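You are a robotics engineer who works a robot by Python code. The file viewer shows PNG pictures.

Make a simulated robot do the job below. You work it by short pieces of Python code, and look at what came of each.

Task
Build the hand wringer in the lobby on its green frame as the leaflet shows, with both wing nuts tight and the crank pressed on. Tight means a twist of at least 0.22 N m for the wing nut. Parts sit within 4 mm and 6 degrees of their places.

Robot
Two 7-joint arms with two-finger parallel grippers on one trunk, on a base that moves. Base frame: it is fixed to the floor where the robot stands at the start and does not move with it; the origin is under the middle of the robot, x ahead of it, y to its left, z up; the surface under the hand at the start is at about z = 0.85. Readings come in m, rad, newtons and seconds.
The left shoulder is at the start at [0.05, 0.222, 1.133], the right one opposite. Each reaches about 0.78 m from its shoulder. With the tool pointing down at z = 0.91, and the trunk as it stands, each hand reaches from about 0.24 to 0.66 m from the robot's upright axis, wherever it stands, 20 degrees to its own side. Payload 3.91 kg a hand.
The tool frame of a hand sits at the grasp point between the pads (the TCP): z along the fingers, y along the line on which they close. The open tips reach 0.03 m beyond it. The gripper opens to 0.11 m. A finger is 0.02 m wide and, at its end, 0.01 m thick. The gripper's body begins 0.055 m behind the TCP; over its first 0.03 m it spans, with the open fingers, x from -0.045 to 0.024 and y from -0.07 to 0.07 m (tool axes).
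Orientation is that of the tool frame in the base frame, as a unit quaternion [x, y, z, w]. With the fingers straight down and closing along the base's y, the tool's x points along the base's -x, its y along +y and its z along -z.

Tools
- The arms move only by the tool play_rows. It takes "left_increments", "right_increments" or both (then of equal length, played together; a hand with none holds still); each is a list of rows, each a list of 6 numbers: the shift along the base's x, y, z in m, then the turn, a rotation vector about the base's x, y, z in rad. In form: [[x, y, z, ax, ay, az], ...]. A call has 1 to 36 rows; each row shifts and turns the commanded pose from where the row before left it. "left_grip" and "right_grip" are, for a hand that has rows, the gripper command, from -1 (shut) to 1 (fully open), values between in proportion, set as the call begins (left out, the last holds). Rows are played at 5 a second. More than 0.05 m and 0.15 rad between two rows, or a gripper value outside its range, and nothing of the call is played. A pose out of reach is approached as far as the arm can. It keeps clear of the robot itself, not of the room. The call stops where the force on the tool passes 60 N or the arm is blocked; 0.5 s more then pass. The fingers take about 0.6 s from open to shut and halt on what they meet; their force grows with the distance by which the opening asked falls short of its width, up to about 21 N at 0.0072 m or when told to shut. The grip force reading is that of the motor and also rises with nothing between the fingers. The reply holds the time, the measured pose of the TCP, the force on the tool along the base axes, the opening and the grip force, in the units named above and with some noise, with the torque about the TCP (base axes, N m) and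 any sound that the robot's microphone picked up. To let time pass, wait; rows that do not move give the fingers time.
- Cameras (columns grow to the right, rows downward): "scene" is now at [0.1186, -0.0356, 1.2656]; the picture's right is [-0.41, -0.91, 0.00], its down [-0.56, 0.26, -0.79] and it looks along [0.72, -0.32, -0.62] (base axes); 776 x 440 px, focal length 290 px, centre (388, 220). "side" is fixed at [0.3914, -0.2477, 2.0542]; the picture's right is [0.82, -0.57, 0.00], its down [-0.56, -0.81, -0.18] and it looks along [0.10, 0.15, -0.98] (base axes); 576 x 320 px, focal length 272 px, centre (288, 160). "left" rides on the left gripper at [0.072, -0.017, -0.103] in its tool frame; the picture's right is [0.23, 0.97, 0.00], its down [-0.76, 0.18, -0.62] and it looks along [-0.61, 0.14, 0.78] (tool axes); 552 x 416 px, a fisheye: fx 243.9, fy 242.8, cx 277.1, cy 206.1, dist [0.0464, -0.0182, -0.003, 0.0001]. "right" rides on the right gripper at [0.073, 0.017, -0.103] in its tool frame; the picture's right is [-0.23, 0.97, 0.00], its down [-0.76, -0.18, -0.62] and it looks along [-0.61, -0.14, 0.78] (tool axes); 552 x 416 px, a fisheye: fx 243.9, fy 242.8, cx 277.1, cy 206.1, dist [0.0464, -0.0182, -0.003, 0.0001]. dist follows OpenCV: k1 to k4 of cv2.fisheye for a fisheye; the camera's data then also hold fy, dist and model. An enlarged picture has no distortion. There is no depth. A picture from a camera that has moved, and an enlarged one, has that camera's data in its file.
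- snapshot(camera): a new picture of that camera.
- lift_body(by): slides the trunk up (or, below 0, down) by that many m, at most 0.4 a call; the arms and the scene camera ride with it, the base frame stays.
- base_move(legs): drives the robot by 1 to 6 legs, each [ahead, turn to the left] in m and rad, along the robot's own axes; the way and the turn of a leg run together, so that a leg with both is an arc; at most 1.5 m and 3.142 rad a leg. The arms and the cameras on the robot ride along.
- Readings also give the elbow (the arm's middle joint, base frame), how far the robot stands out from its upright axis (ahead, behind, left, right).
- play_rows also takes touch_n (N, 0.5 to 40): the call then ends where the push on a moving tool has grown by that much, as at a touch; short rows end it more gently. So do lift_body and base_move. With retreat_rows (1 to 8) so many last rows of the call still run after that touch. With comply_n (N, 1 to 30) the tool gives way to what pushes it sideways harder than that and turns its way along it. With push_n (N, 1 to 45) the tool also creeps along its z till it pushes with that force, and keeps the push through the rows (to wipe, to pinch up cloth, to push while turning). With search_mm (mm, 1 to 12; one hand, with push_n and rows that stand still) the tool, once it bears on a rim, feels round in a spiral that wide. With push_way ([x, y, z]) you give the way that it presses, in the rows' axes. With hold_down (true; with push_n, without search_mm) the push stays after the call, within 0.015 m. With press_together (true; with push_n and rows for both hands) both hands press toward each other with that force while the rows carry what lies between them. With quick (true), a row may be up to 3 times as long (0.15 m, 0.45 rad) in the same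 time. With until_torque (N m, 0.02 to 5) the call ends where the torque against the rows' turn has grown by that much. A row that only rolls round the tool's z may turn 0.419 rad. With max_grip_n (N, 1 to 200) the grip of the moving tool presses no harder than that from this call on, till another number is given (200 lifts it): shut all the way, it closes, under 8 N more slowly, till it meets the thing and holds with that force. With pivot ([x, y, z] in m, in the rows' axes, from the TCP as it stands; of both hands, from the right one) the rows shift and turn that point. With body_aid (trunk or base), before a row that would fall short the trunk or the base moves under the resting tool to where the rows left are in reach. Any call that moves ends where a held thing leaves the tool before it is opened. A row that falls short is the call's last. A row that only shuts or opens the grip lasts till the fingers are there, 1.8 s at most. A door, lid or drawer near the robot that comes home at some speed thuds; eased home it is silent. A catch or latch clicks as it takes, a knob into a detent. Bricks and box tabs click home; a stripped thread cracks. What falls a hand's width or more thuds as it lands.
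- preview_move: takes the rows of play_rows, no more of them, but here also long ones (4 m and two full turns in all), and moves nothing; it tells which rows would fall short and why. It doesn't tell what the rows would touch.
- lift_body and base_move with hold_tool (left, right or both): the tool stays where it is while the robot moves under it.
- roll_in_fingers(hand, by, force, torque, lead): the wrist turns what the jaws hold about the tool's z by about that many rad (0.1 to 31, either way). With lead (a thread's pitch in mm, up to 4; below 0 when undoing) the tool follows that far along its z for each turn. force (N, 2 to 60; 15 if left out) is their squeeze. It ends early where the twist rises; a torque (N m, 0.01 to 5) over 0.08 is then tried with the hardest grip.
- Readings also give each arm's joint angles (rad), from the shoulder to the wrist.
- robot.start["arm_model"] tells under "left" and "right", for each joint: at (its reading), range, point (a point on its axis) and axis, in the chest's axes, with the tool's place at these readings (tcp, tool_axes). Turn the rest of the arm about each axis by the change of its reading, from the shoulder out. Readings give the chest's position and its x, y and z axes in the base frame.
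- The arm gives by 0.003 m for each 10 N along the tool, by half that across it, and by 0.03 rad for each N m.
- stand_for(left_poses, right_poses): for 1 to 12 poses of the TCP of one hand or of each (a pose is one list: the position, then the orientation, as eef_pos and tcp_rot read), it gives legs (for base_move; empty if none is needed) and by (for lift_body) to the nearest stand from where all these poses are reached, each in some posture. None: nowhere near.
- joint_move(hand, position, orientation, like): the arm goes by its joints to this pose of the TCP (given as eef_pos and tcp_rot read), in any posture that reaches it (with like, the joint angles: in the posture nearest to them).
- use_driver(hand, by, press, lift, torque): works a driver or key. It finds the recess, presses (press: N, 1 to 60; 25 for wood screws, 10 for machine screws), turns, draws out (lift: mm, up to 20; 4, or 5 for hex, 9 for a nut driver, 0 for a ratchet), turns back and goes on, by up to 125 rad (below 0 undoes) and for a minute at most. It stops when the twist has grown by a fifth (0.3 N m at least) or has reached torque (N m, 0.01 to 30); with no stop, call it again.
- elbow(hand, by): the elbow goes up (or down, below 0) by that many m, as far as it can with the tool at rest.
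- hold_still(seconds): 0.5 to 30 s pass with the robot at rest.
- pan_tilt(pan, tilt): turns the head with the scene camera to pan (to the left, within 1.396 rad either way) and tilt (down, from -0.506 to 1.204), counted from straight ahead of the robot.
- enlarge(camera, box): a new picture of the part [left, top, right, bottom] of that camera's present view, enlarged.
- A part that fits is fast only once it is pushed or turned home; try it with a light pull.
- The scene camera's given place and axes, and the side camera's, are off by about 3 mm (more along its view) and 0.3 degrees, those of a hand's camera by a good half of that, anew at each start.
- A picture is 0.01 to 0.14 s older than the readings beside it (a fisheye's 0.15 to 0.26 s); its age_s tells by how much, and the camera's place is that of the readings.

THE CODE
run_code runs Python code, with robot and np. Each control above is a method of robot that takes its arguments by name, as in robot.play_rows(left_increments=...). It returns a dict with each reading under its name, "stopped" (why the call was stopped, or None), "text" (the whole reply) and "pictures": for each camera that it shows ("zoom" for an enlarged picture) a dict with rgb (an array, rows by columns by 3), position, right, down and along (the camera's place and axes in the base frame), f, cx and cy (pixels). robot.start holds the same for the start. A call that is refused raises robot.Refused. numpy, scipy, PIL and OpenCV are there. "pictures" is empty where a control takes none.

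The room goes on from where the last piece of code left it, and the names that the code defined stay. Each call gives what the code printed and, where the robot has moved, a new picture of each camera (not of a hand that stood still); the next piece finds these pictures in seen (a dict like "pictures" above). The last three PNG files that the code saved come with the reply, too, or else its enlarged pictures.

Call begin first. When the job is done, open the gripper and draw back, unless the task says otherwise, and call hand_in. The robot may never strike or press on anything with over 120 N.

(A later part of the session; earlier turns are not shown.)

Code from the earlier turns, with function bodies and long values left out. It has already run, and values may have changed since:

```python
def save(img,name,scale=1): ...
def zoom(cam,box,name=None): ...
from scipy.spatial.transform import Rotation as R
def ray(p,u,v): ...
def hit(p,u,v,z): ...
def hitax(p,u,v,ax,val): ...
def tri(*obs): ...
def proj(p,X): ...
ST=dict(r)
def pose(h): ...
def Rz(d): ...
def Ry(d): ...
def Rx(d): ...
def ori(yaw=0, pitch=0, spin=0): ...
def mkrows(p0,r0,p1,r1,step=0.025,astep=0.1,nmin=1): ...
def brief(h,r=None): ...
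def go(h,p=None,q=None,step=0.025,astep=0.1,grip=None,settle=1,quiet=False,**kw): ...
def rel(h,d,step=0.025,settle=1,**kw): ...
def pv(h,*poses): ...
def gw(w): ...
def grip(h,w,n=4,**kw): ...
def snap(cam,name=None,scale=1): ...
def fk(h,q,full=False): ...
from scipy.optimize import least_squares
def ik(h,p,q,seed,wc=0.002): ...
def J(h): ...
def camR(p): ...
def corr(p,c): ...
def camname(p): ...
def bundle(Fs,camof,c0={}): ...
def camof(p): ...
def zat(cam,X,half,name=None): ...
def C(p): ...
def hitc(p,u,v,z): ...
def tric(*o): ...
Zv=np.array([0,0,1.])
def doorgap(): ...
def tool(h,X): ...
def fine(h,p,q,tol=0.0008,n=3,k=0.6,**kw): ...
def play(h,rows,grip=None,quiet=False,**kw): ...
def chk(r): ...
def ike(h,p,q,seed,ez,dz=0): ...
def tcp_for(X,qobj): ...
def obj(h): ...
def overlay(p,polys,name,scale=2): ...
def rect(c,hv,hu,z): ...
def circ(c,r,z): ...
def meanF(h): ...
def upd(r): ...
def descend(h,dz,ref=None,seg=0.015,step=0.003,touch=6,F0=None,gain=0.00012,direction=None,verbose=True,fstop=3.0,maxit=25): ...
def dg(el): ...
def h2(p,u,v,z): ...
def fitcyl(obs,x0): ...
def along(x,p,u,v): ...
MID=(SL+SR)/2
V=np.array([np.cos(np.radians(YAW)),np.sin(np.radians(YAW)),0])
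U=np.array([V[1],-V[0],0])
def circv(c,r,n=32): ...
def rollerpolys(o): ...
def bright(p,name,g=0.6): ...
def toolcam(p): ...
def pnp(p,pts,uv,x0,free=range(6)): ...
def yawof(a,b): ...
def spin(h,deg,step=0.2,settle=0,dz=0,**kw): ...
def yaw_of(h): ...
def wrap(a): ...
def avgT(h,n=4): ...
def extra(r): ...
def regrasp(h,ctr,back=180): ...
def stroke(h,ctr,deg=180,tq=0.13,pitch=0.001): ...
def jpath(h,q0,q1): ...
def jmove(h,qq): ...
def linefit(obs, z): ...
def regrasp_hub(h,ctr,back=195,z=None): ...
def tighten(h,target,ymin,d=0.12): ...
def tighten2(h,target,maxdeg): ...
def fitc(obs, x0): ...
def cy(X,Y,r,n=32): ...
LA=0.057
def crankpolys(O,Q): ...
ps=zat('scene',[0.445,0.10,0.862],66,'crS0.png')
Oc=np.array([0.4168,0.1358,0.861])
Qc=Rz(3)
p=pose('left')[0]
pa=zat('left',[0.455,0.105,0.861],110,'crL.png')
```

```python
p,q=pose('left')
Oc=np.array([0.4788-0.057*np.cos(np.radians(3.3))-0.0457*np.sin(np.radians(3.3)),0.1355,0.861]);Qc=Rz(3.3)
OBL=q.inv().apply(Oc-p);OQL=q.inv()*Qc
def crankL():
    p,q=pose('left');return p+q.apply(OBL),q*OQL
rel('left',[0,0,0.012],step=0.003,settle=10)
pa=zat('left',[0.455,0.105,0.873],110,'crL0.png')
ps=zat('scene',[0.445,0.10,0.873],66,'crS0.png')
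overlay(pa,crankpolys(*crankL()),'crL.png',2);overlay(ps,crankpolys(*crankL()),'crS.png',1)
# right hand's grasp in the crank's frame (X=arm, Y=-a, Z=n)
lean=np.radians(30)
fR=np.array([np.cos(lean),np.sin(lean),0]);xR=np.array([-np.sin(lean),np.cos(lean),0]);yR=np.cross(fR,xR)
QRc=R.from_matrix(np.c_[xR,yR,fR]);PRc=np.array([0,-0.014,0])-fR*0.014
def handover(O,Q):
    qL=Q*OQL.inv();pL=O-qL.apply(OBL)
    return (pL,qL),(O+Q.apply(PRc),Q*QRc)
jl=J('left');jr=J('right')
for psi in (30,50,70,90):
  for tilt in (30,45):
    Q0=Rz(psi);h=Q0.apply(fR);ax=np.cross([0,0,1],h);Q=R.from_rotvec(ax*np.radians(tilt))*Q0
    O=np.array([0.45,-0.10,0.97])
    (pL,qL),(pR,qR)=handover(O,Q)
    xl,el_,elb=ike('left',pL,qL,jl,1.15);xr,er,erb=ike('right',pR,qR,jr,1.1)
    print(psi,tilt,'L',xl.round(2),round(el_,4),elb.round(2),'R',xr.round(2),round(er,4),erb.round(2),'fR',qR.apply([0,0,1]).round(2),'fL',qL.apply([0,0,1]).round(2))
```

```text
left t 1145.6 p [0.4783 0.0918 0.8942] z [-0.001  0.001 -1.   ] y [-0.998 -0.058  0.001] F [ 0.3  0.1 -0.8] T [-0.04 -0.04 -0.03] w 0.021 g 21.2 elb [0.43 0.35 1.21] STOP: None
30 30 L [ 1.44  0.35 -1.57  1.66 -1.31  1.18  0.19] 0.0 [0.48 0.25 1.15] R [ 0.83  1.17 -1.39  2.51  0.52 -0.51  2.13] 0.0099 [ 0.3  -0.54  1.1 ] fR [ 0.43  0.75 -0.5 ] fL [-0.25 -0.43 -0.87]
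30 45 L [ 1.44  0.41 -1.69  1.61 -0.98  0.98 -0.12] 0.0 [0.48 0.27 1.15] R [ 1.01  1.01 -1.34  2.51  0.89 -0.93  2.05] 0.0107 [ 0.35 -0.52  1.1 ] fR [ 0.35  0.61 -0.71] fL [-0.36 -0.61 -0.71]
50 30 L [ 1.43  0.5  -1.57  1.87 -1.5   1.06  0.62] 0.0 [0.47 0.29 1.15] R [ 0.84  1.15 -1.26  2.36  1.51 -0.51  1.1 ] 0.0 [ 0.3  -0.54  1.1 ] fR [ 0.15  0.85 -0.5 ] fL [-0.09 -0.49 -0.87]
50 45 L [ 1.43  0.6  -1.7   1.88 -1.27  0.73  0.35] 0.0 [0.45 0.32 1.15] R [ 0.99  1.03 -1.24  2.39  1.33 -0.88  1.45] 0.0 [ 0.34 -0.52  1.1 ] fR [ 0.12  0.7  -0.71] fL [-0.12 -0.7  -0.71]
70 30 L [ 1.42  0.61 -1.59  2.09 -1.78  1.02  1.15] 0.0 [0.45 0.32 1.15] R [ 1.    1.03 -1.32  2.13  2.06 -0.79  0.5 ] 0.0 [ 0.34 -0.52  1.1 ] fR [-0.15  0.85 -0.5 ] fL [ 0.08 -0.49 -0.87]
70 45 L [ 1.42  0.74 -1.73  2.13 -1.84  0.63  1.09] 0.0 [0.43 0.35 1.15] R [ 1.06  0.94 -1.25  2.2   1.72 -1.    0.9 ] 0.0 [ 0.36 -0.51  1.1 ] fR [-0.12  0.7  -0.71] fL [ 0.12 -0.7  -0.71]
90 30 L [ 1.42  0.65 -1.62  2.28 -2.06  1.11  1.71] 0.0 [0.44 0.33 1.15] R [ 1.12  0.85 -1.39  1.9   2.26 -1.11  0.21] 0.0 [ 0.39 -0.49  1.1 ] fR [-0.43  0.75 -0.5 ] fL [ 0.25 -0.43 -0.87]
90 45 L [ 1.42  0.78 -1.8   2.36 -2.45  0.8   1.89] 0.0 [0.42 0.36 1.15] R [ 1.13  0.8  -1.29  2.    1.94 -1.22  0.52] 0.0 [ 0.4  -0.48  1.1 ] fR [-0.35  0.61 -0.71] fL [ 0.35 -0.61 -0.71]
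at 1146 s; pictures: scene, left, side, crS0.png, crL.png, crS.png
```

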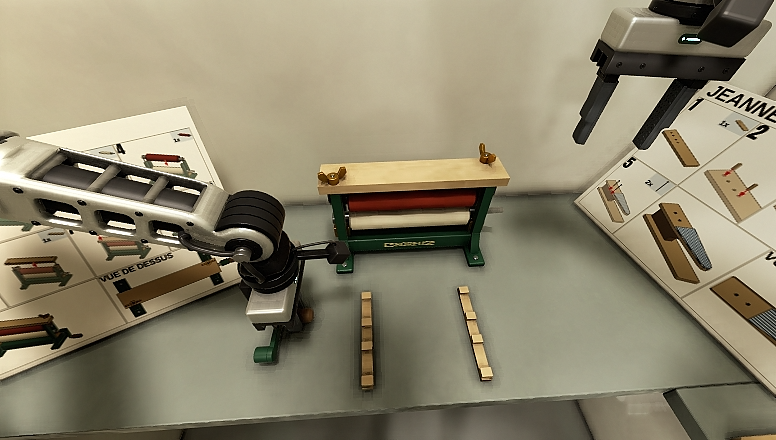

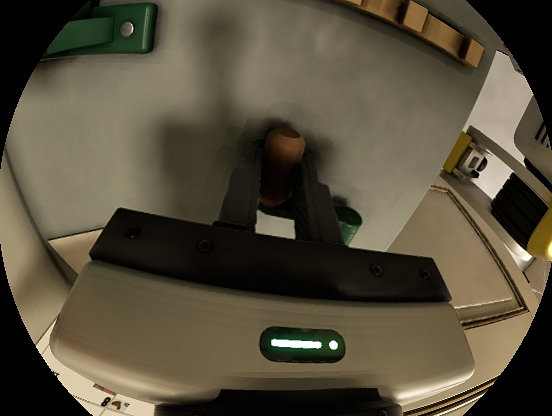

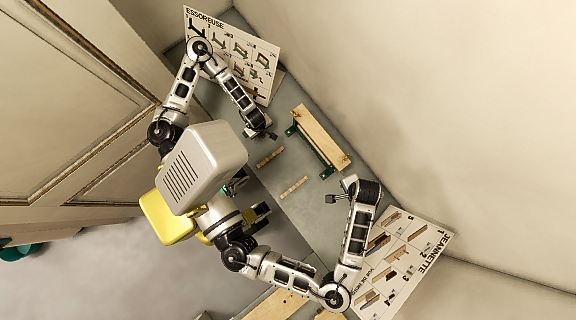

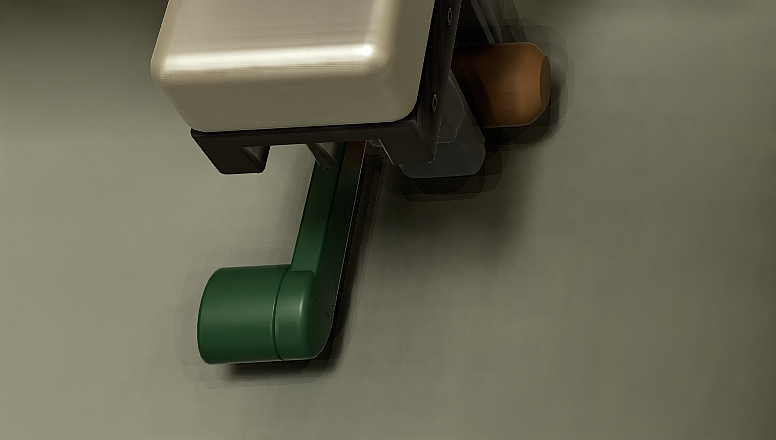

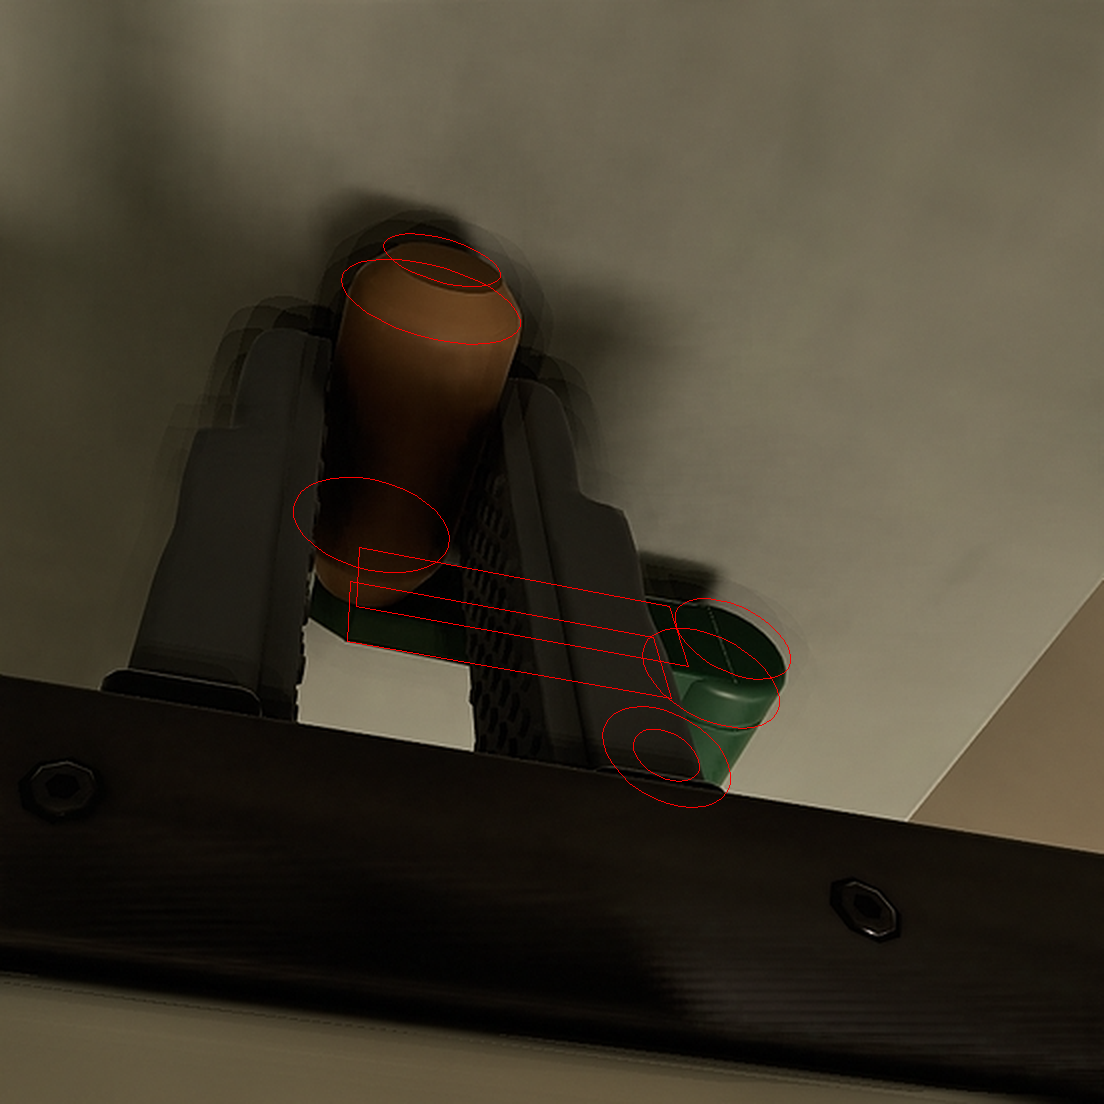

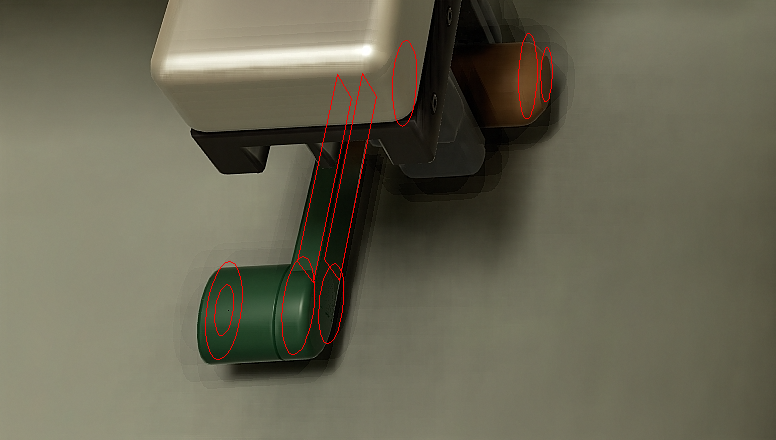

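```python
Q0=Rz(62);h_=Q0.apply(fR);ax=np.cross([0,0,1],h_);QH=R.from_rotvec(ax*np.radians(45))*Q0
OH=np.array([0.435,-0.10,0.975])
(pL,qL),(pR,qR)=handover(OH,QH)
print(pL,pR,'camL',pL+qL.apply([0.09,-0.017,-0.11]),'camR',pR+qR.apply([0.09,0.017,-0.11]))
pv('left',([0.478,0.08,0.97],ori(93)),(pL,qL))
pv('right',([0.50,-0.33,1.12],qR),(pR-qR.apply([0,0,0.08]),qR),(pR,qR))
go('left',[0.478,0.07,0.975],ori(93),step=0.012);print(doorgap())
go('left',pL,qL,step=0.01,astep=0.06,settle=3);print(doorgap(),J('left'))
```

```text
[ 0.5019 -0.0648  0.9704] [ 0.4476 -0.1144  0.9898] camL [ 0.5866 -0.0055  1.0694] camR [ 0.36   -0.1833  1.0797]
every row is in reach
every row is in reach
left t 1147.4 p [0.4758 0.0716 0.9749] z [ 0.003  0.003 -1.   ] y [-0.999 -0.048 -0.003] F [-0.3 -0.6  0.2] T [-0.04 -0.02  0.03] w 0.021 g 20.9 elb [0.43 0.34 1.25] STOP: None
0.111
left t 1152.5 p [ 0.5043 -0.0656  0.97  ] z [ 0.015 -0.709 -0.705] y [-0.48  -0.624  0.617] F [ 0.   1.2 -1.2] T [0.04 0.01 0.01] w 0.021 g 20.7 elb [0.44 0.34 1.18] STOP: None
0.113 [ 1.548  0.688 -1.859  2.086 -1.569  0.539  0.822]
at 1153 s; pictures: scene, left, side
```

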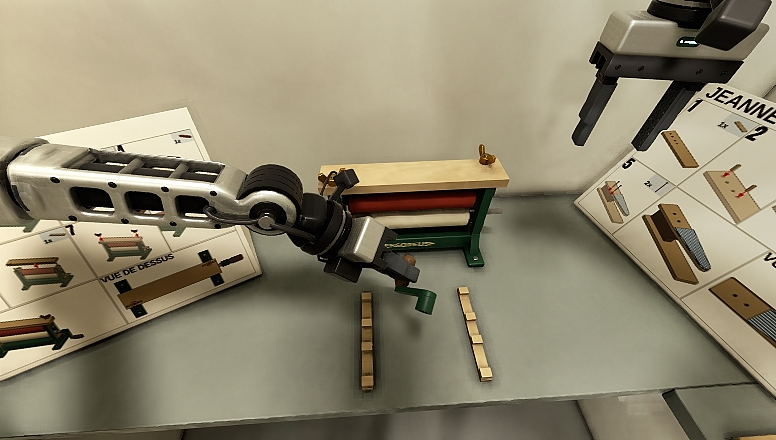

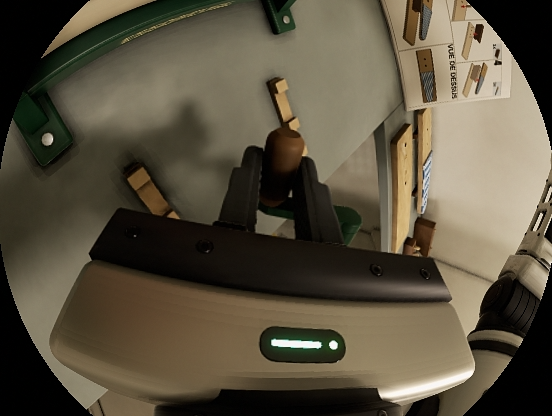

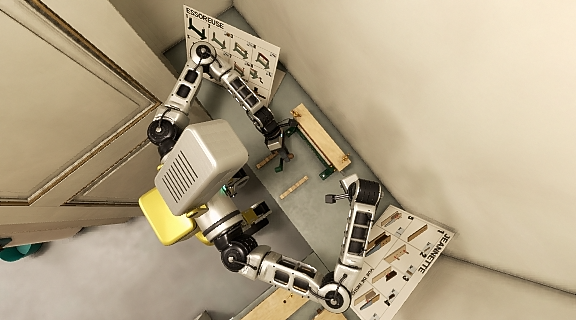

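```python
O_,Q_=crankL();(_, _),(pR,qR)=handover(O_,Q_)
go('right',[0.50,-0.30,1.12],qR,step=0.02,astep=0.08,grip=gw(0.05))
go('right',pR-qR.apply([0,0,0.065]),qR,step=0.015,settle=3);print(J('right'))
O_,Q_=crankL()
pr=zat('right',O_+Q_.apply([0.02,-0.02,0]),80,'r0.png')
ps=zat('scene',O_+Q_.apply([0.02,-0.02,0]),60,'s0.png')
overlay(pr,crankpolys(O_,Q_),'r.png',2);overlay(ps,crankpolys(O_,Q_),'s.png',1)
```

```text
right t 1155.1 p [ 0.4986 -0.3003  1.1186] z [-0.021  0.706 -0.708] y [-0.019  0.708  0.706] F [ 0.2 -0.3 -0.4] T [ 0.03 -0.01  0.01] w 0.0499 g 0.1 elb [ 0.25 -0.57  1.2 ] STOP: None
right t 1158.2 p [ 0.4516 -0.1598  1.0382] z [-0.019  0.705 -0.709] y [-0.016  0.709  0.705] F [ 0.8 -0.2 -0.7] T [-0.02  0.02  0.03] w 0.0499 g 0.1 elb [ 0.32 -0.55  1.18] STOP: None
[ 1.456  1.216 -1.543  2.361  1.908 -0.86   0.953]
at 1158 s; pictures: scene, right, side, s0.png, r.png, s.png
```

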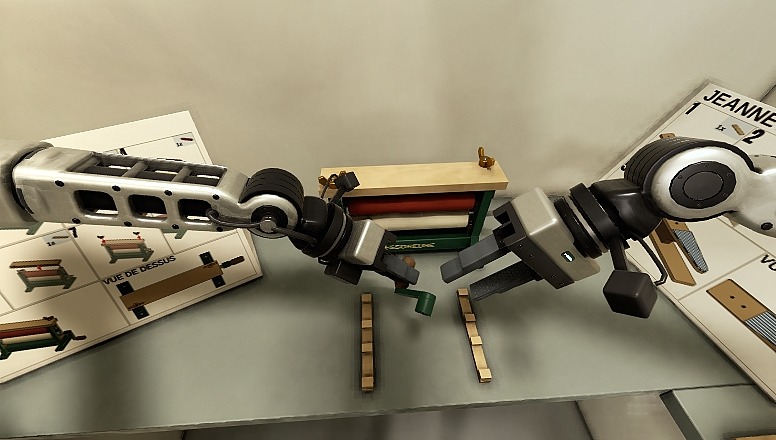

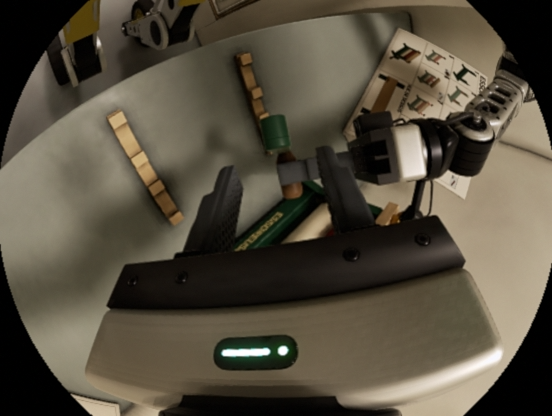

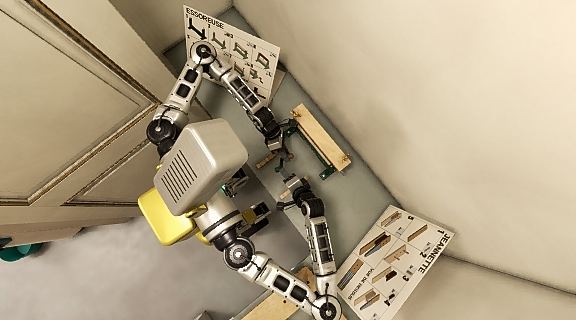

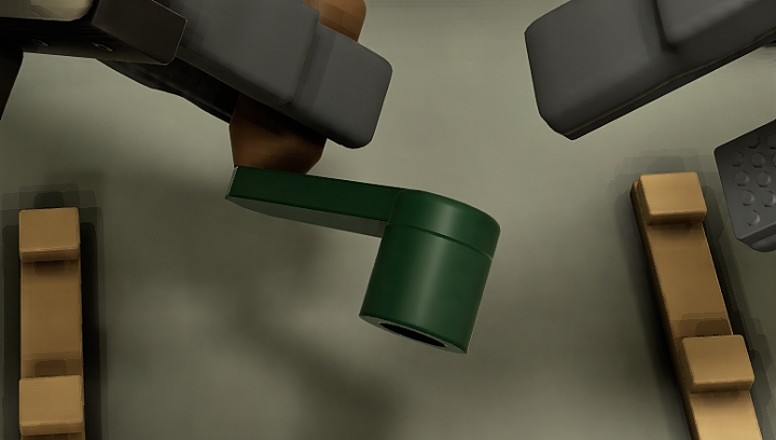

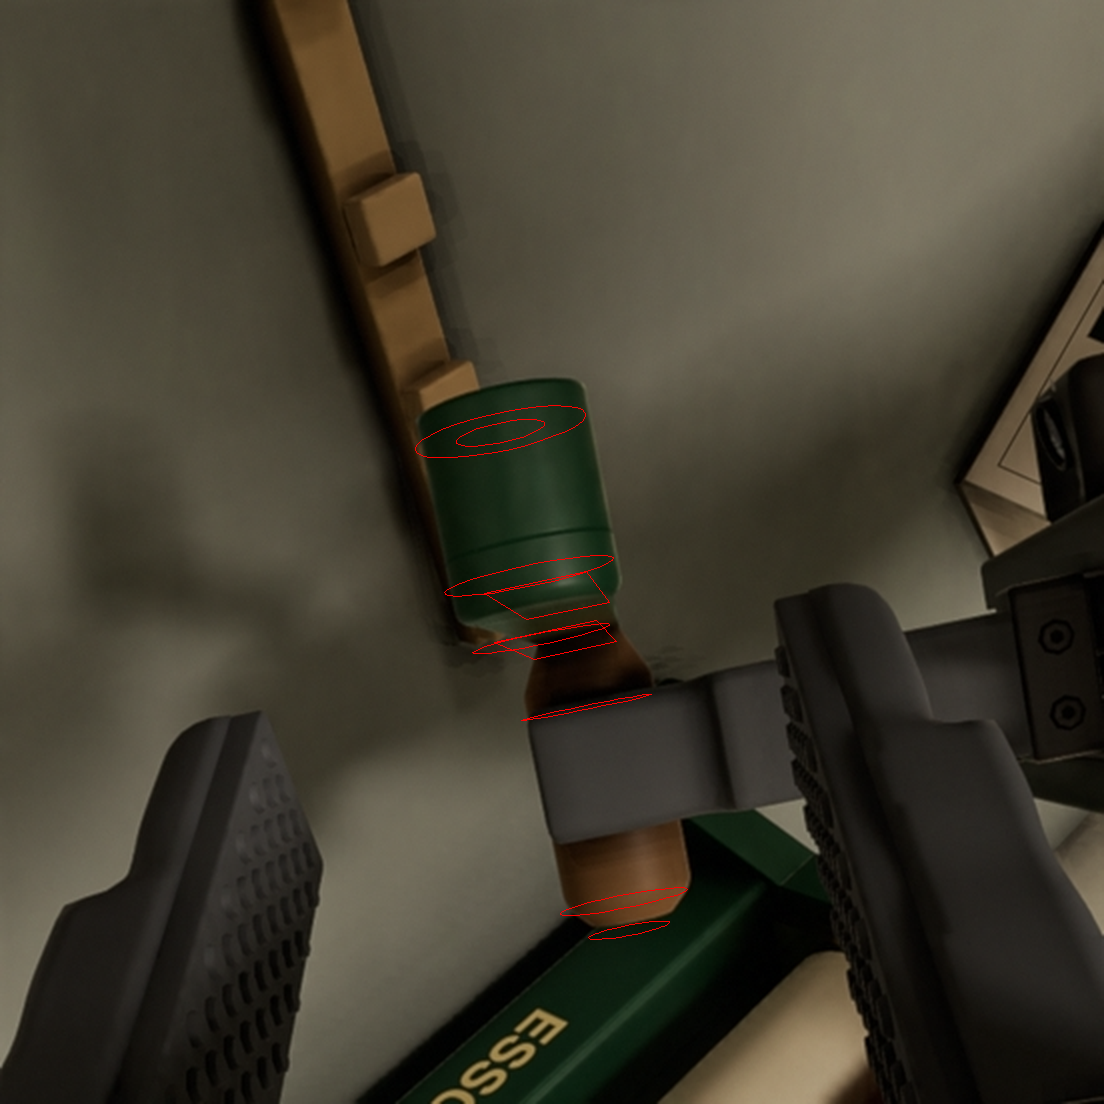

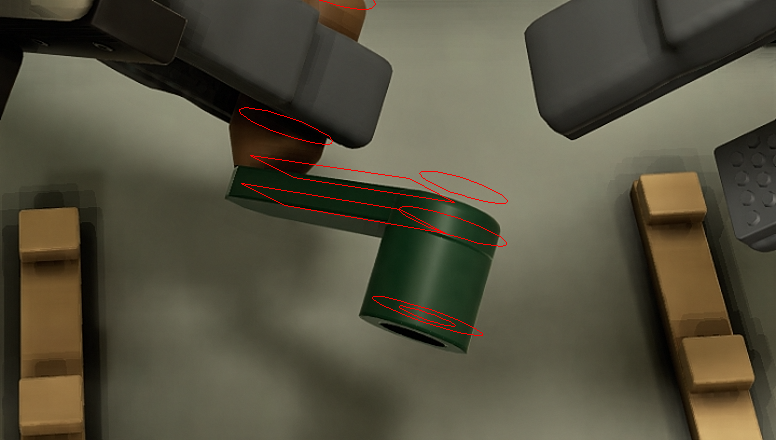

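```python
OBL=OBL+OQL.apply([0,0.003,0.0003])
O_,Q_=crankL();(_, _),(pR,qR)=handover(O_,Q_)
fine('right',pR-qR.apply([0,0,0.035]),qR,n=2)
go('right',pR,qR,step=0.005,settle=3,touch_n=4)
O_,Q_=crankL();(_, _),(pR,qR)=handover(O_,Q_)
print('err tool',qR.inv().apply(pose('right')[0]-pR),np.degrees((qR.inv()*pose('right')[1]).as_rotvec()))
pr=zat('right',O_+Q_.apply([0.0,-0.015,0]),80,'r0.png')
ps=zat('scene',O_+Q_.apply([0.01,-0.02,0]),60,'s0.png')
overlay(pr,crankpolys(O_,Q_),'r.png',2);overlay(ps,crankpolys(O_,Q_),'s.png',1)
```

```text
right t 1160.2 p [ 0.447  -0.1395  1.0131] z [-0.019  0.705 -0.709] y [-0.016  0.709  0.705] F [ 0.2 -0.6 -0.5] T [ 0.01  0.01 -0.01] w 0.0499 g 0.1 elb [ 0.34 -0.54  1.17] STOP: None
right t 1162.6 p [ 0.4483 -0.1108  0.9867] z [-0.026  0.704 -0.709] y [-0.022  0.709  0.705] F [-0.1 -0.5  0. ] T [-0.01  0.02  0.01] w 0.0499 g 0.0 elb [ 0.36 -0.52  1.15] STOP: None
err tool [-0.0013  0.0004  0.0036] [ 0.0561  0.2373 -0.2483]
at 1163 s; pictures: scene, right, side, s0.png, r.png, s.png
```

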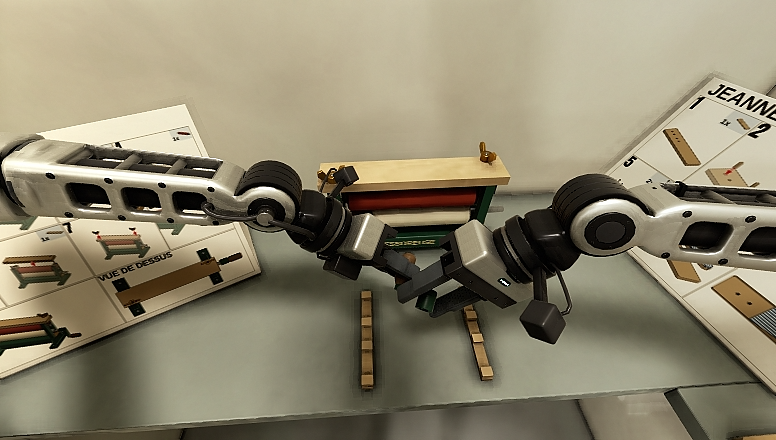

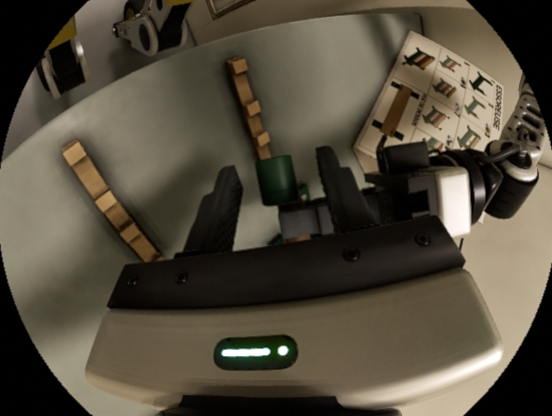

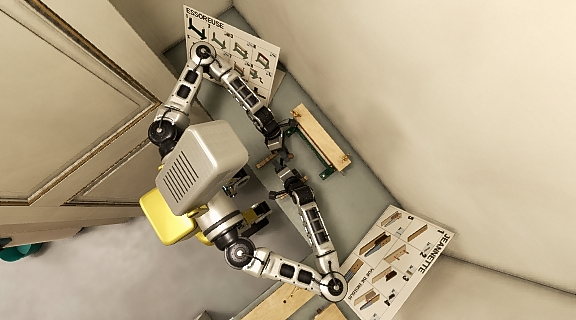

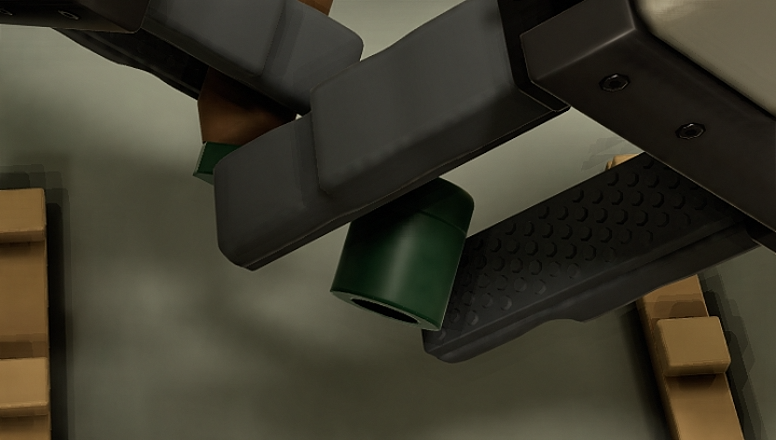

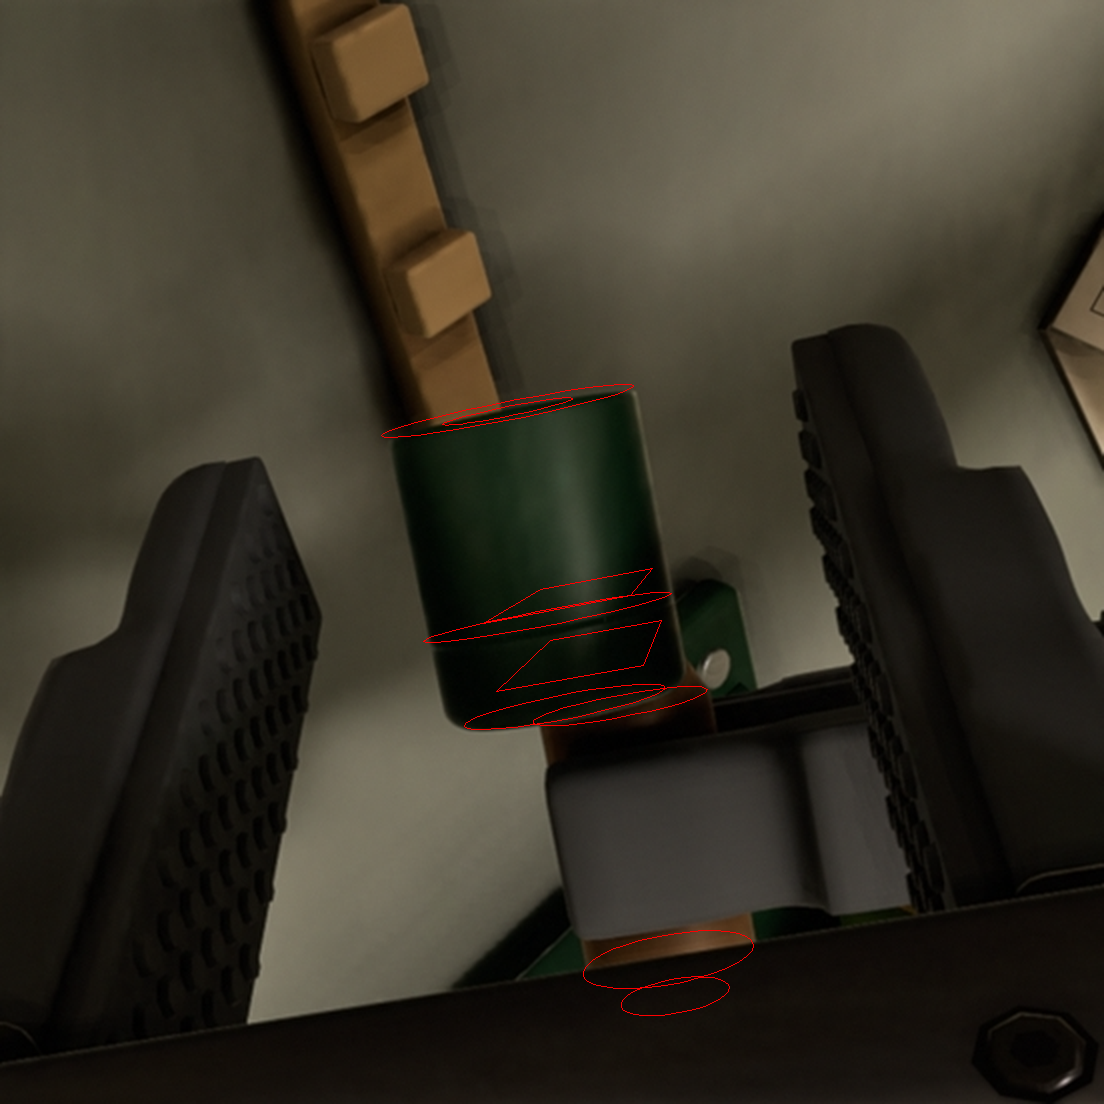

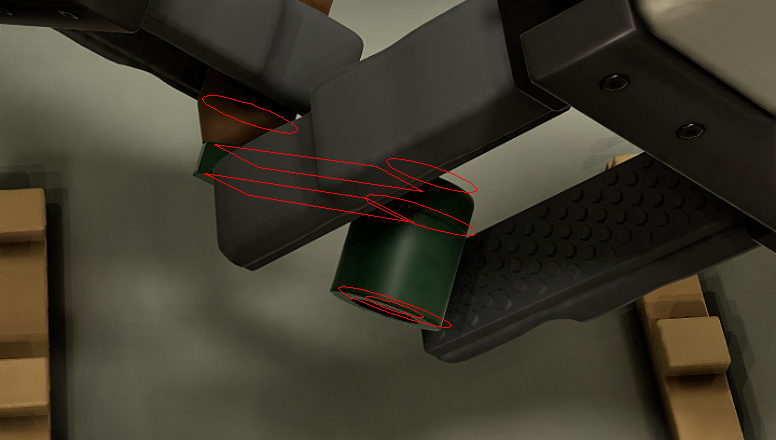

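```python
grip('right',0.03,n=3)
r=play('right',[[0]*6]*8,grip=-1,max_grip_n=200)
brief('left')
O_,Q_=crankL();p,q=pose('right');OB=q.inv().apply(O_-p);OQ=q.inv()*Q_
OB[1]=0
print(OB)
def crankR():
    p,q=pose('right');return p+q.apply(OB),q*OQ
pr=zat('right',O_+Q_.apply([0.0,-0.015,0]),80,'r0.png')
ps=zat('scene',O_+Q_.apply([0.01,-0.02,0]),60,'s0.png')
```

```text
right t 1163.6 p [ 0.4484 -0.1109  0.9868] z [-0.029  0.704 -0.709] y [-0.018  0.709  0.705] F [ 0.4 -0.5  0.1] T [ 0.   -0.01  0.  ] w 0.0299 g 0.0 elb [ 0.36 -0.52  1.15] STOP: None
right t 1165.6 p [ 0.4484 -0.111   0.9868] z [-0.029  0.704 -0.709] y [-0.018  0.709  0.705] F [ 0.2  0.3 -0.8] T [ 0.02 -0.01  0.01] w 0.0212 g 21.5 elb [ 0.36 -0.52  1.15] STOP: None
left t 1165.6 p [ 0.5043 -0.0656  0.9701] z [ 0.015 -0.709 -0.705] y [-0.48  -0.624  0.617] F [ 0.3 -0.3 -1. ] T [ 0.02  0.   -0.01] w 0.021 g 20.9 elb [0.44 0.34 1.18] STOP: None
[0.0134 0.     0.0177]
at 1166 s; pictures: scene, right, side, r0.png, s0.png
```

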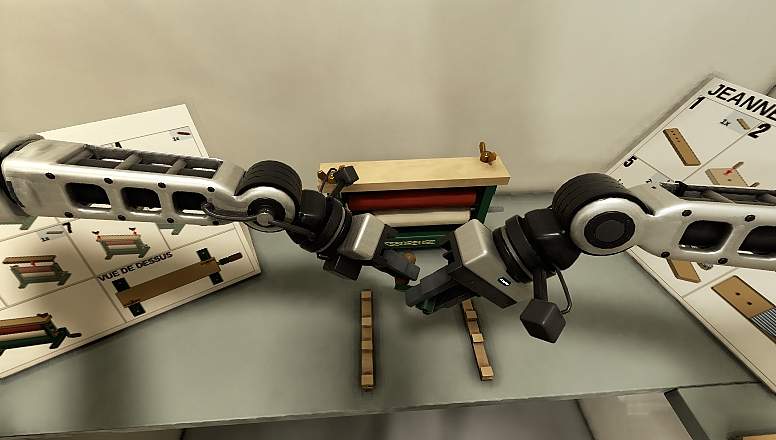

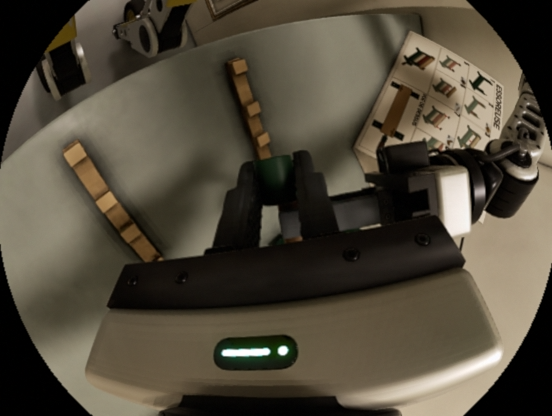

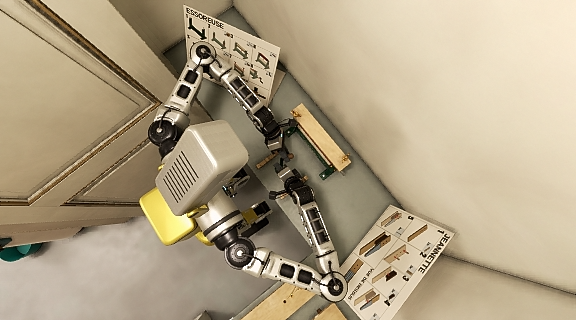

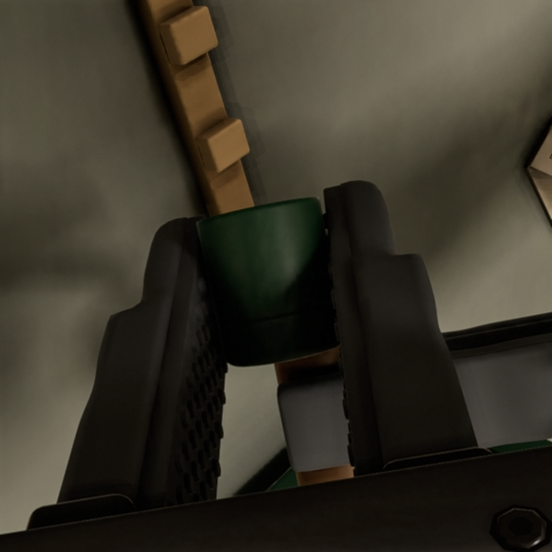

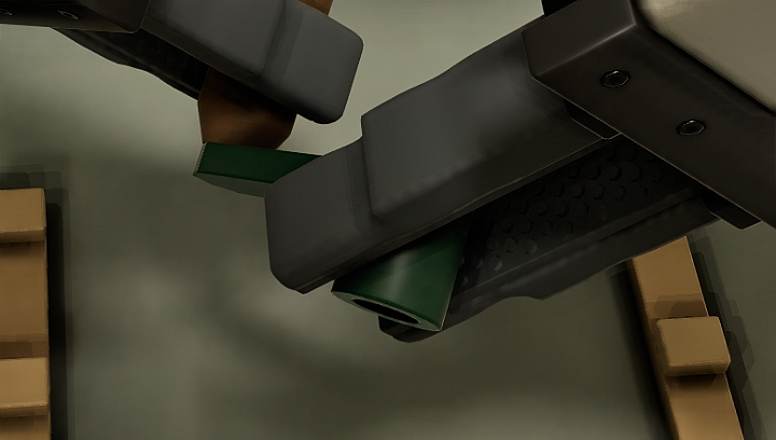

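```python
grip('left',0.032,n=8)
O_,Q_=crankR()
ps=zat('scene',O_+Q_.apply([0.01,-0.02,0]),60,'s0.png')
brief('right')
if abs(ST['right_gripper_width']-0.021)<0.002:
    grip('left',0.042,n=3)
    p,q=pose('left');rel('left',q.apply([0,0,-0.05]),step=0.008,touch_n=5)
    O_,Q_=crankR()
    pl=zat('left',O_+Q_.apply([0.03,-0.035,0]),90,'l0.png');overlay(pl,crankpolys(O_,Q_),'l.png',2)
    ps=zat('scene',O_+Q_.apply([0.02,-0.03,0]),70,'s1.png');overlay(ps,crankpolys(O_,Q_),'s.png',1)
```

```text
left t 1167.6 p [ 0.5042 -0.0655  0.9701] z [ 0.022 -0.711 -0.703] y [-0.475 -0.626  0.618] F [-0.4 -0.7  0.8] T [-0.02  0.03 -0.04] w 0.0319 g 0.1 elb [0.44 0.34 1.18] STOP: None
right t 1167.6 p [ 0.4484 -0.1109  0.9866] z [-0.03   0.704 -0.709] y [-0.016  0.709  0.705] F [1.  0.3 0.3] T [-0.01  0.02  0.01] w 0.0212 g 20.8 elb [ 0.36 -0.52  1.15] STOP: None
left t 1169.0 p [ 0.5042 -0.0656  0.9701] z [ 0.022 -0.711 -0.703] y [-0.475 -0.626  0.618] F [-0.5  0.4 -0.1] T [ 0.   -0.02  0.02] w 0.0419 g 0.0 elb [0.44 0.34 1.18] STOP: None
left t 1171.4 p [ 0.502  -0.0285  1.006 ] z [ 0.024 -0.71  -0.704] y [-0.476 -0.628  0.616] F [ 0.3 -0.1  1. ] T [-0.02  0.   -0.02] w 0.0419 g 0.1 elb [0.41 0.38 1.19] STOP: None
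at 1171 s; pictures: scene, left, side, l.png, s1.png, s.png
```

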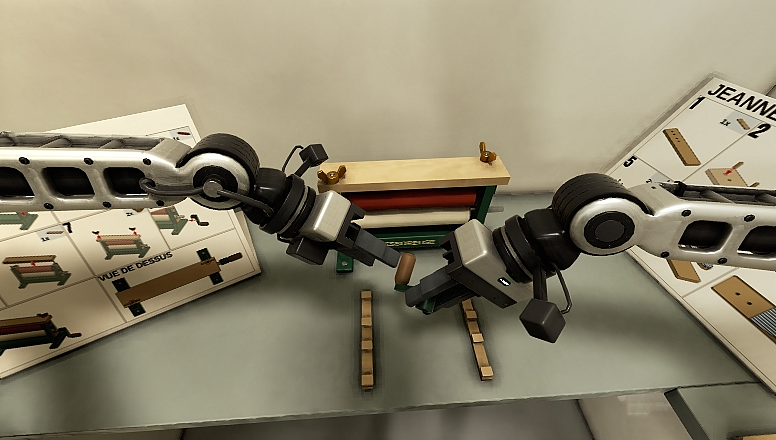

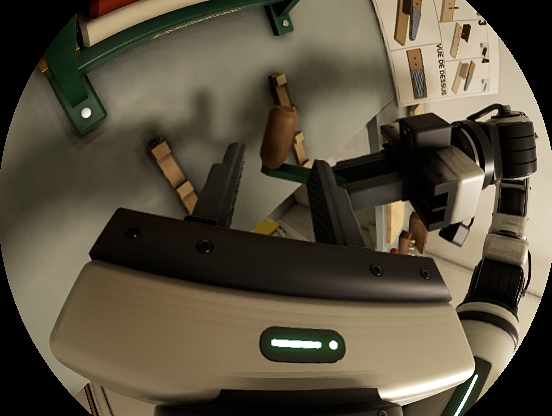

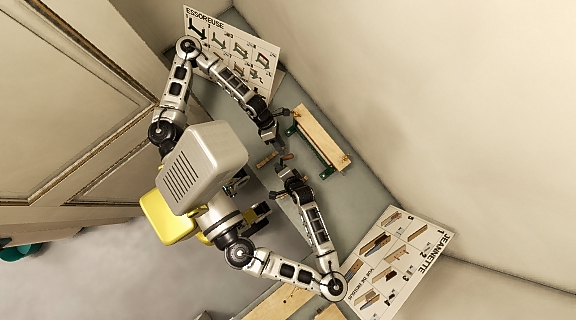

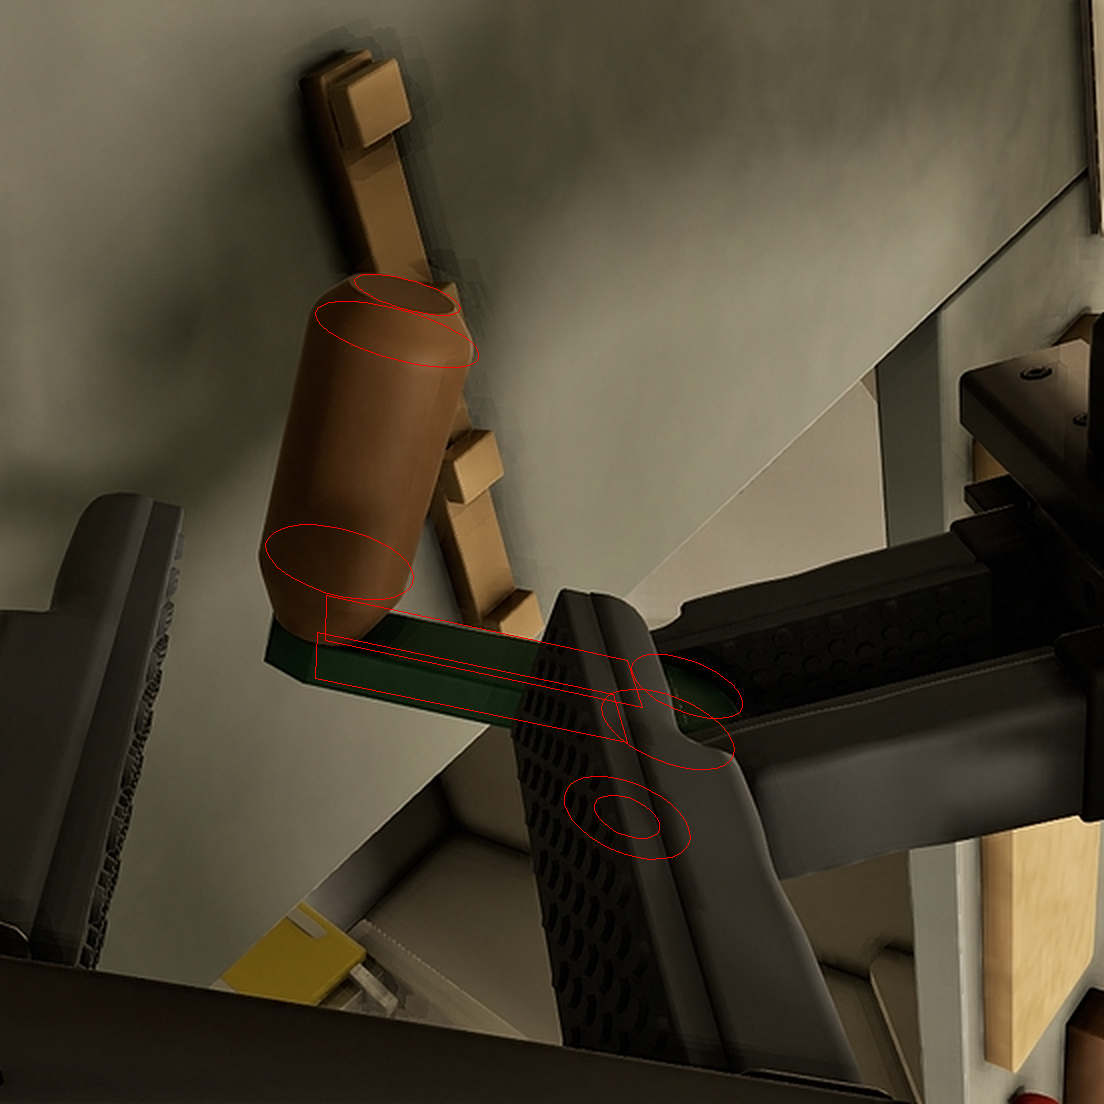

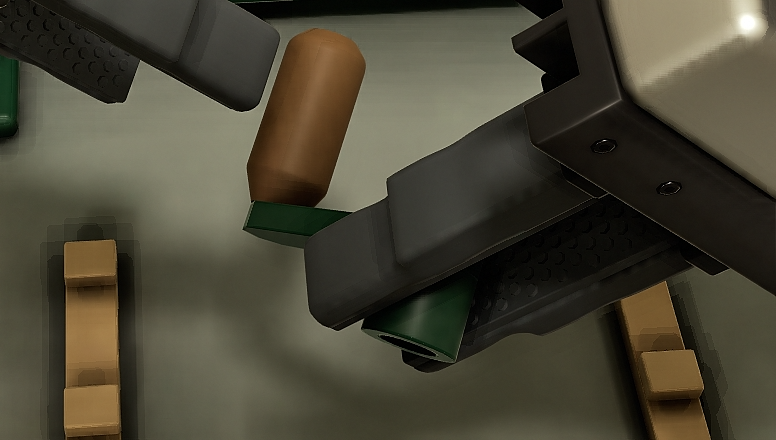

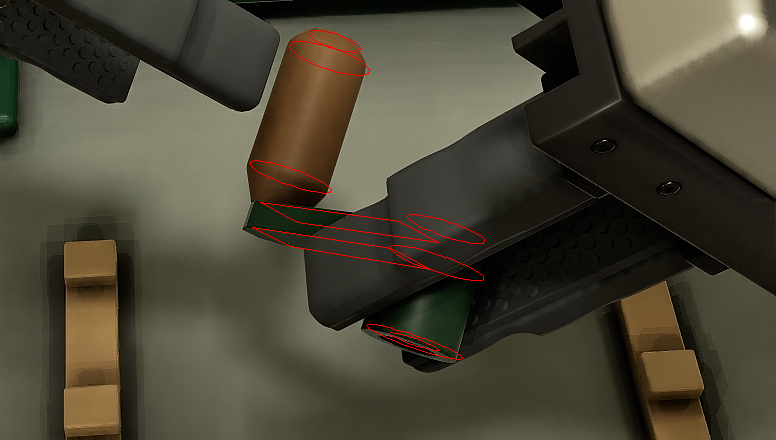

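```python
print(doorgap())
go('left',[0.52,0.0,1.12],ori(110,0),step=0.02);print(doorgap())
go('left',[0.57,0.07,1.16],ori(60),step=0.02);print(doorgap())
QF=R.from_matrix(np.c_[-Zv,-U,V]);AX0=np.array([MID[0],MID[1],0.9315])
def axpt(u,v=0,z=0): return AX0+U*u+V*v+Zv*z
W=[tcp_for([0.47,-0.27,1.0],R.from_rotvec((QF*crankR()[1].inv()).as_rotvec()*0.6)*crankR()[1]),tcp_for([0.56,-0.31,0.98],QF),tcp_for(axpt(0.21,0,0.025),QF)]
pv('right',*W)
for p,q in W: go('right',p,q,step=0.012,astep=0.06)
print(J('right'))
O_,Q_=crankR()
ps=zat('scene',axpt(0.2,0,-0.01),65,'s0.png')
shaft=[(circv(axpt(0.175),0.0056),'cyan'),(circv(axpt(0.139),0.0056),'cyan'),(circv(axpt(0.139),0.011),'cyan')]
overlay(ps,crankpolys(O_,Q_)+shaft,'s.png',2)
pr=zat('right',axpt(0.185),90,'r0.png');overlay(pr,crankpolys(O_,Q_)+shaft,'r.png',2)
```

```text
0.078
left t 1174.0 p [ 0.519  -0.0014  1.1189] z [-0.001 -0.002 -1.   ] y [-0.94  -0.341  0.002] F [-0.1  0.6  1.1] T [ 0.01 -0.01 -0.02] w 0.0419 g 0.1 elb [0.45 0.28 1.31] STOP: None
0.16
left t 1176.2 p [0.5715 0.073  1.1611] z [ 0.007  0.004 -1.   ] y [-0.868  0.496 -0.004] F [ 0.3  0.  -0.6] T [-0.01  0.03 -0.04] w 0.0419 g 0.1 elb [0.43 0.32 1.29] STOP: None
0.127
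every row is in reach
right t 1180.0 p [ 0.4779 -0.2899  1.0091] z [ 0.021  0.585 -0.811] y [0.784 0.494 0.376] F [-0.2  0.4 -1.2] T [ 0.    0.03 -0.02] w 0.0212 g 20.9 elb [ 0.24 -0.57  1.18] STOP: None
right t 1182.5 p [ 0.5601 -0.3311  0.9884] z [-0.035  0.504 -0.863] y [ 0.998  0.062 -0.004] F [ 0.   0.4 -1.1] T [ 0.01 -0.01 -0.01] w 0.0212 g 21.2 elb [ 0.31 -0.55  1.18] STOP: None
right t 1184.7 p [ 0.664  -0.3251  0.9675] z [-0.027  0.508 -0.861] y [0.998 0.065 0.008] F [-0.4 -0.4 -0.5] T [0.04 0.02 0.01] w 0.0212 g 20.2 elb [ 0.39 -0.5   1.16] STOP: None
[ 1.443  0.909 -1.546  1.253  2.044 -1.344  1.759]
at 1185 s; pictures: scene, right, left, side, s.png, r0.png, r.png
```

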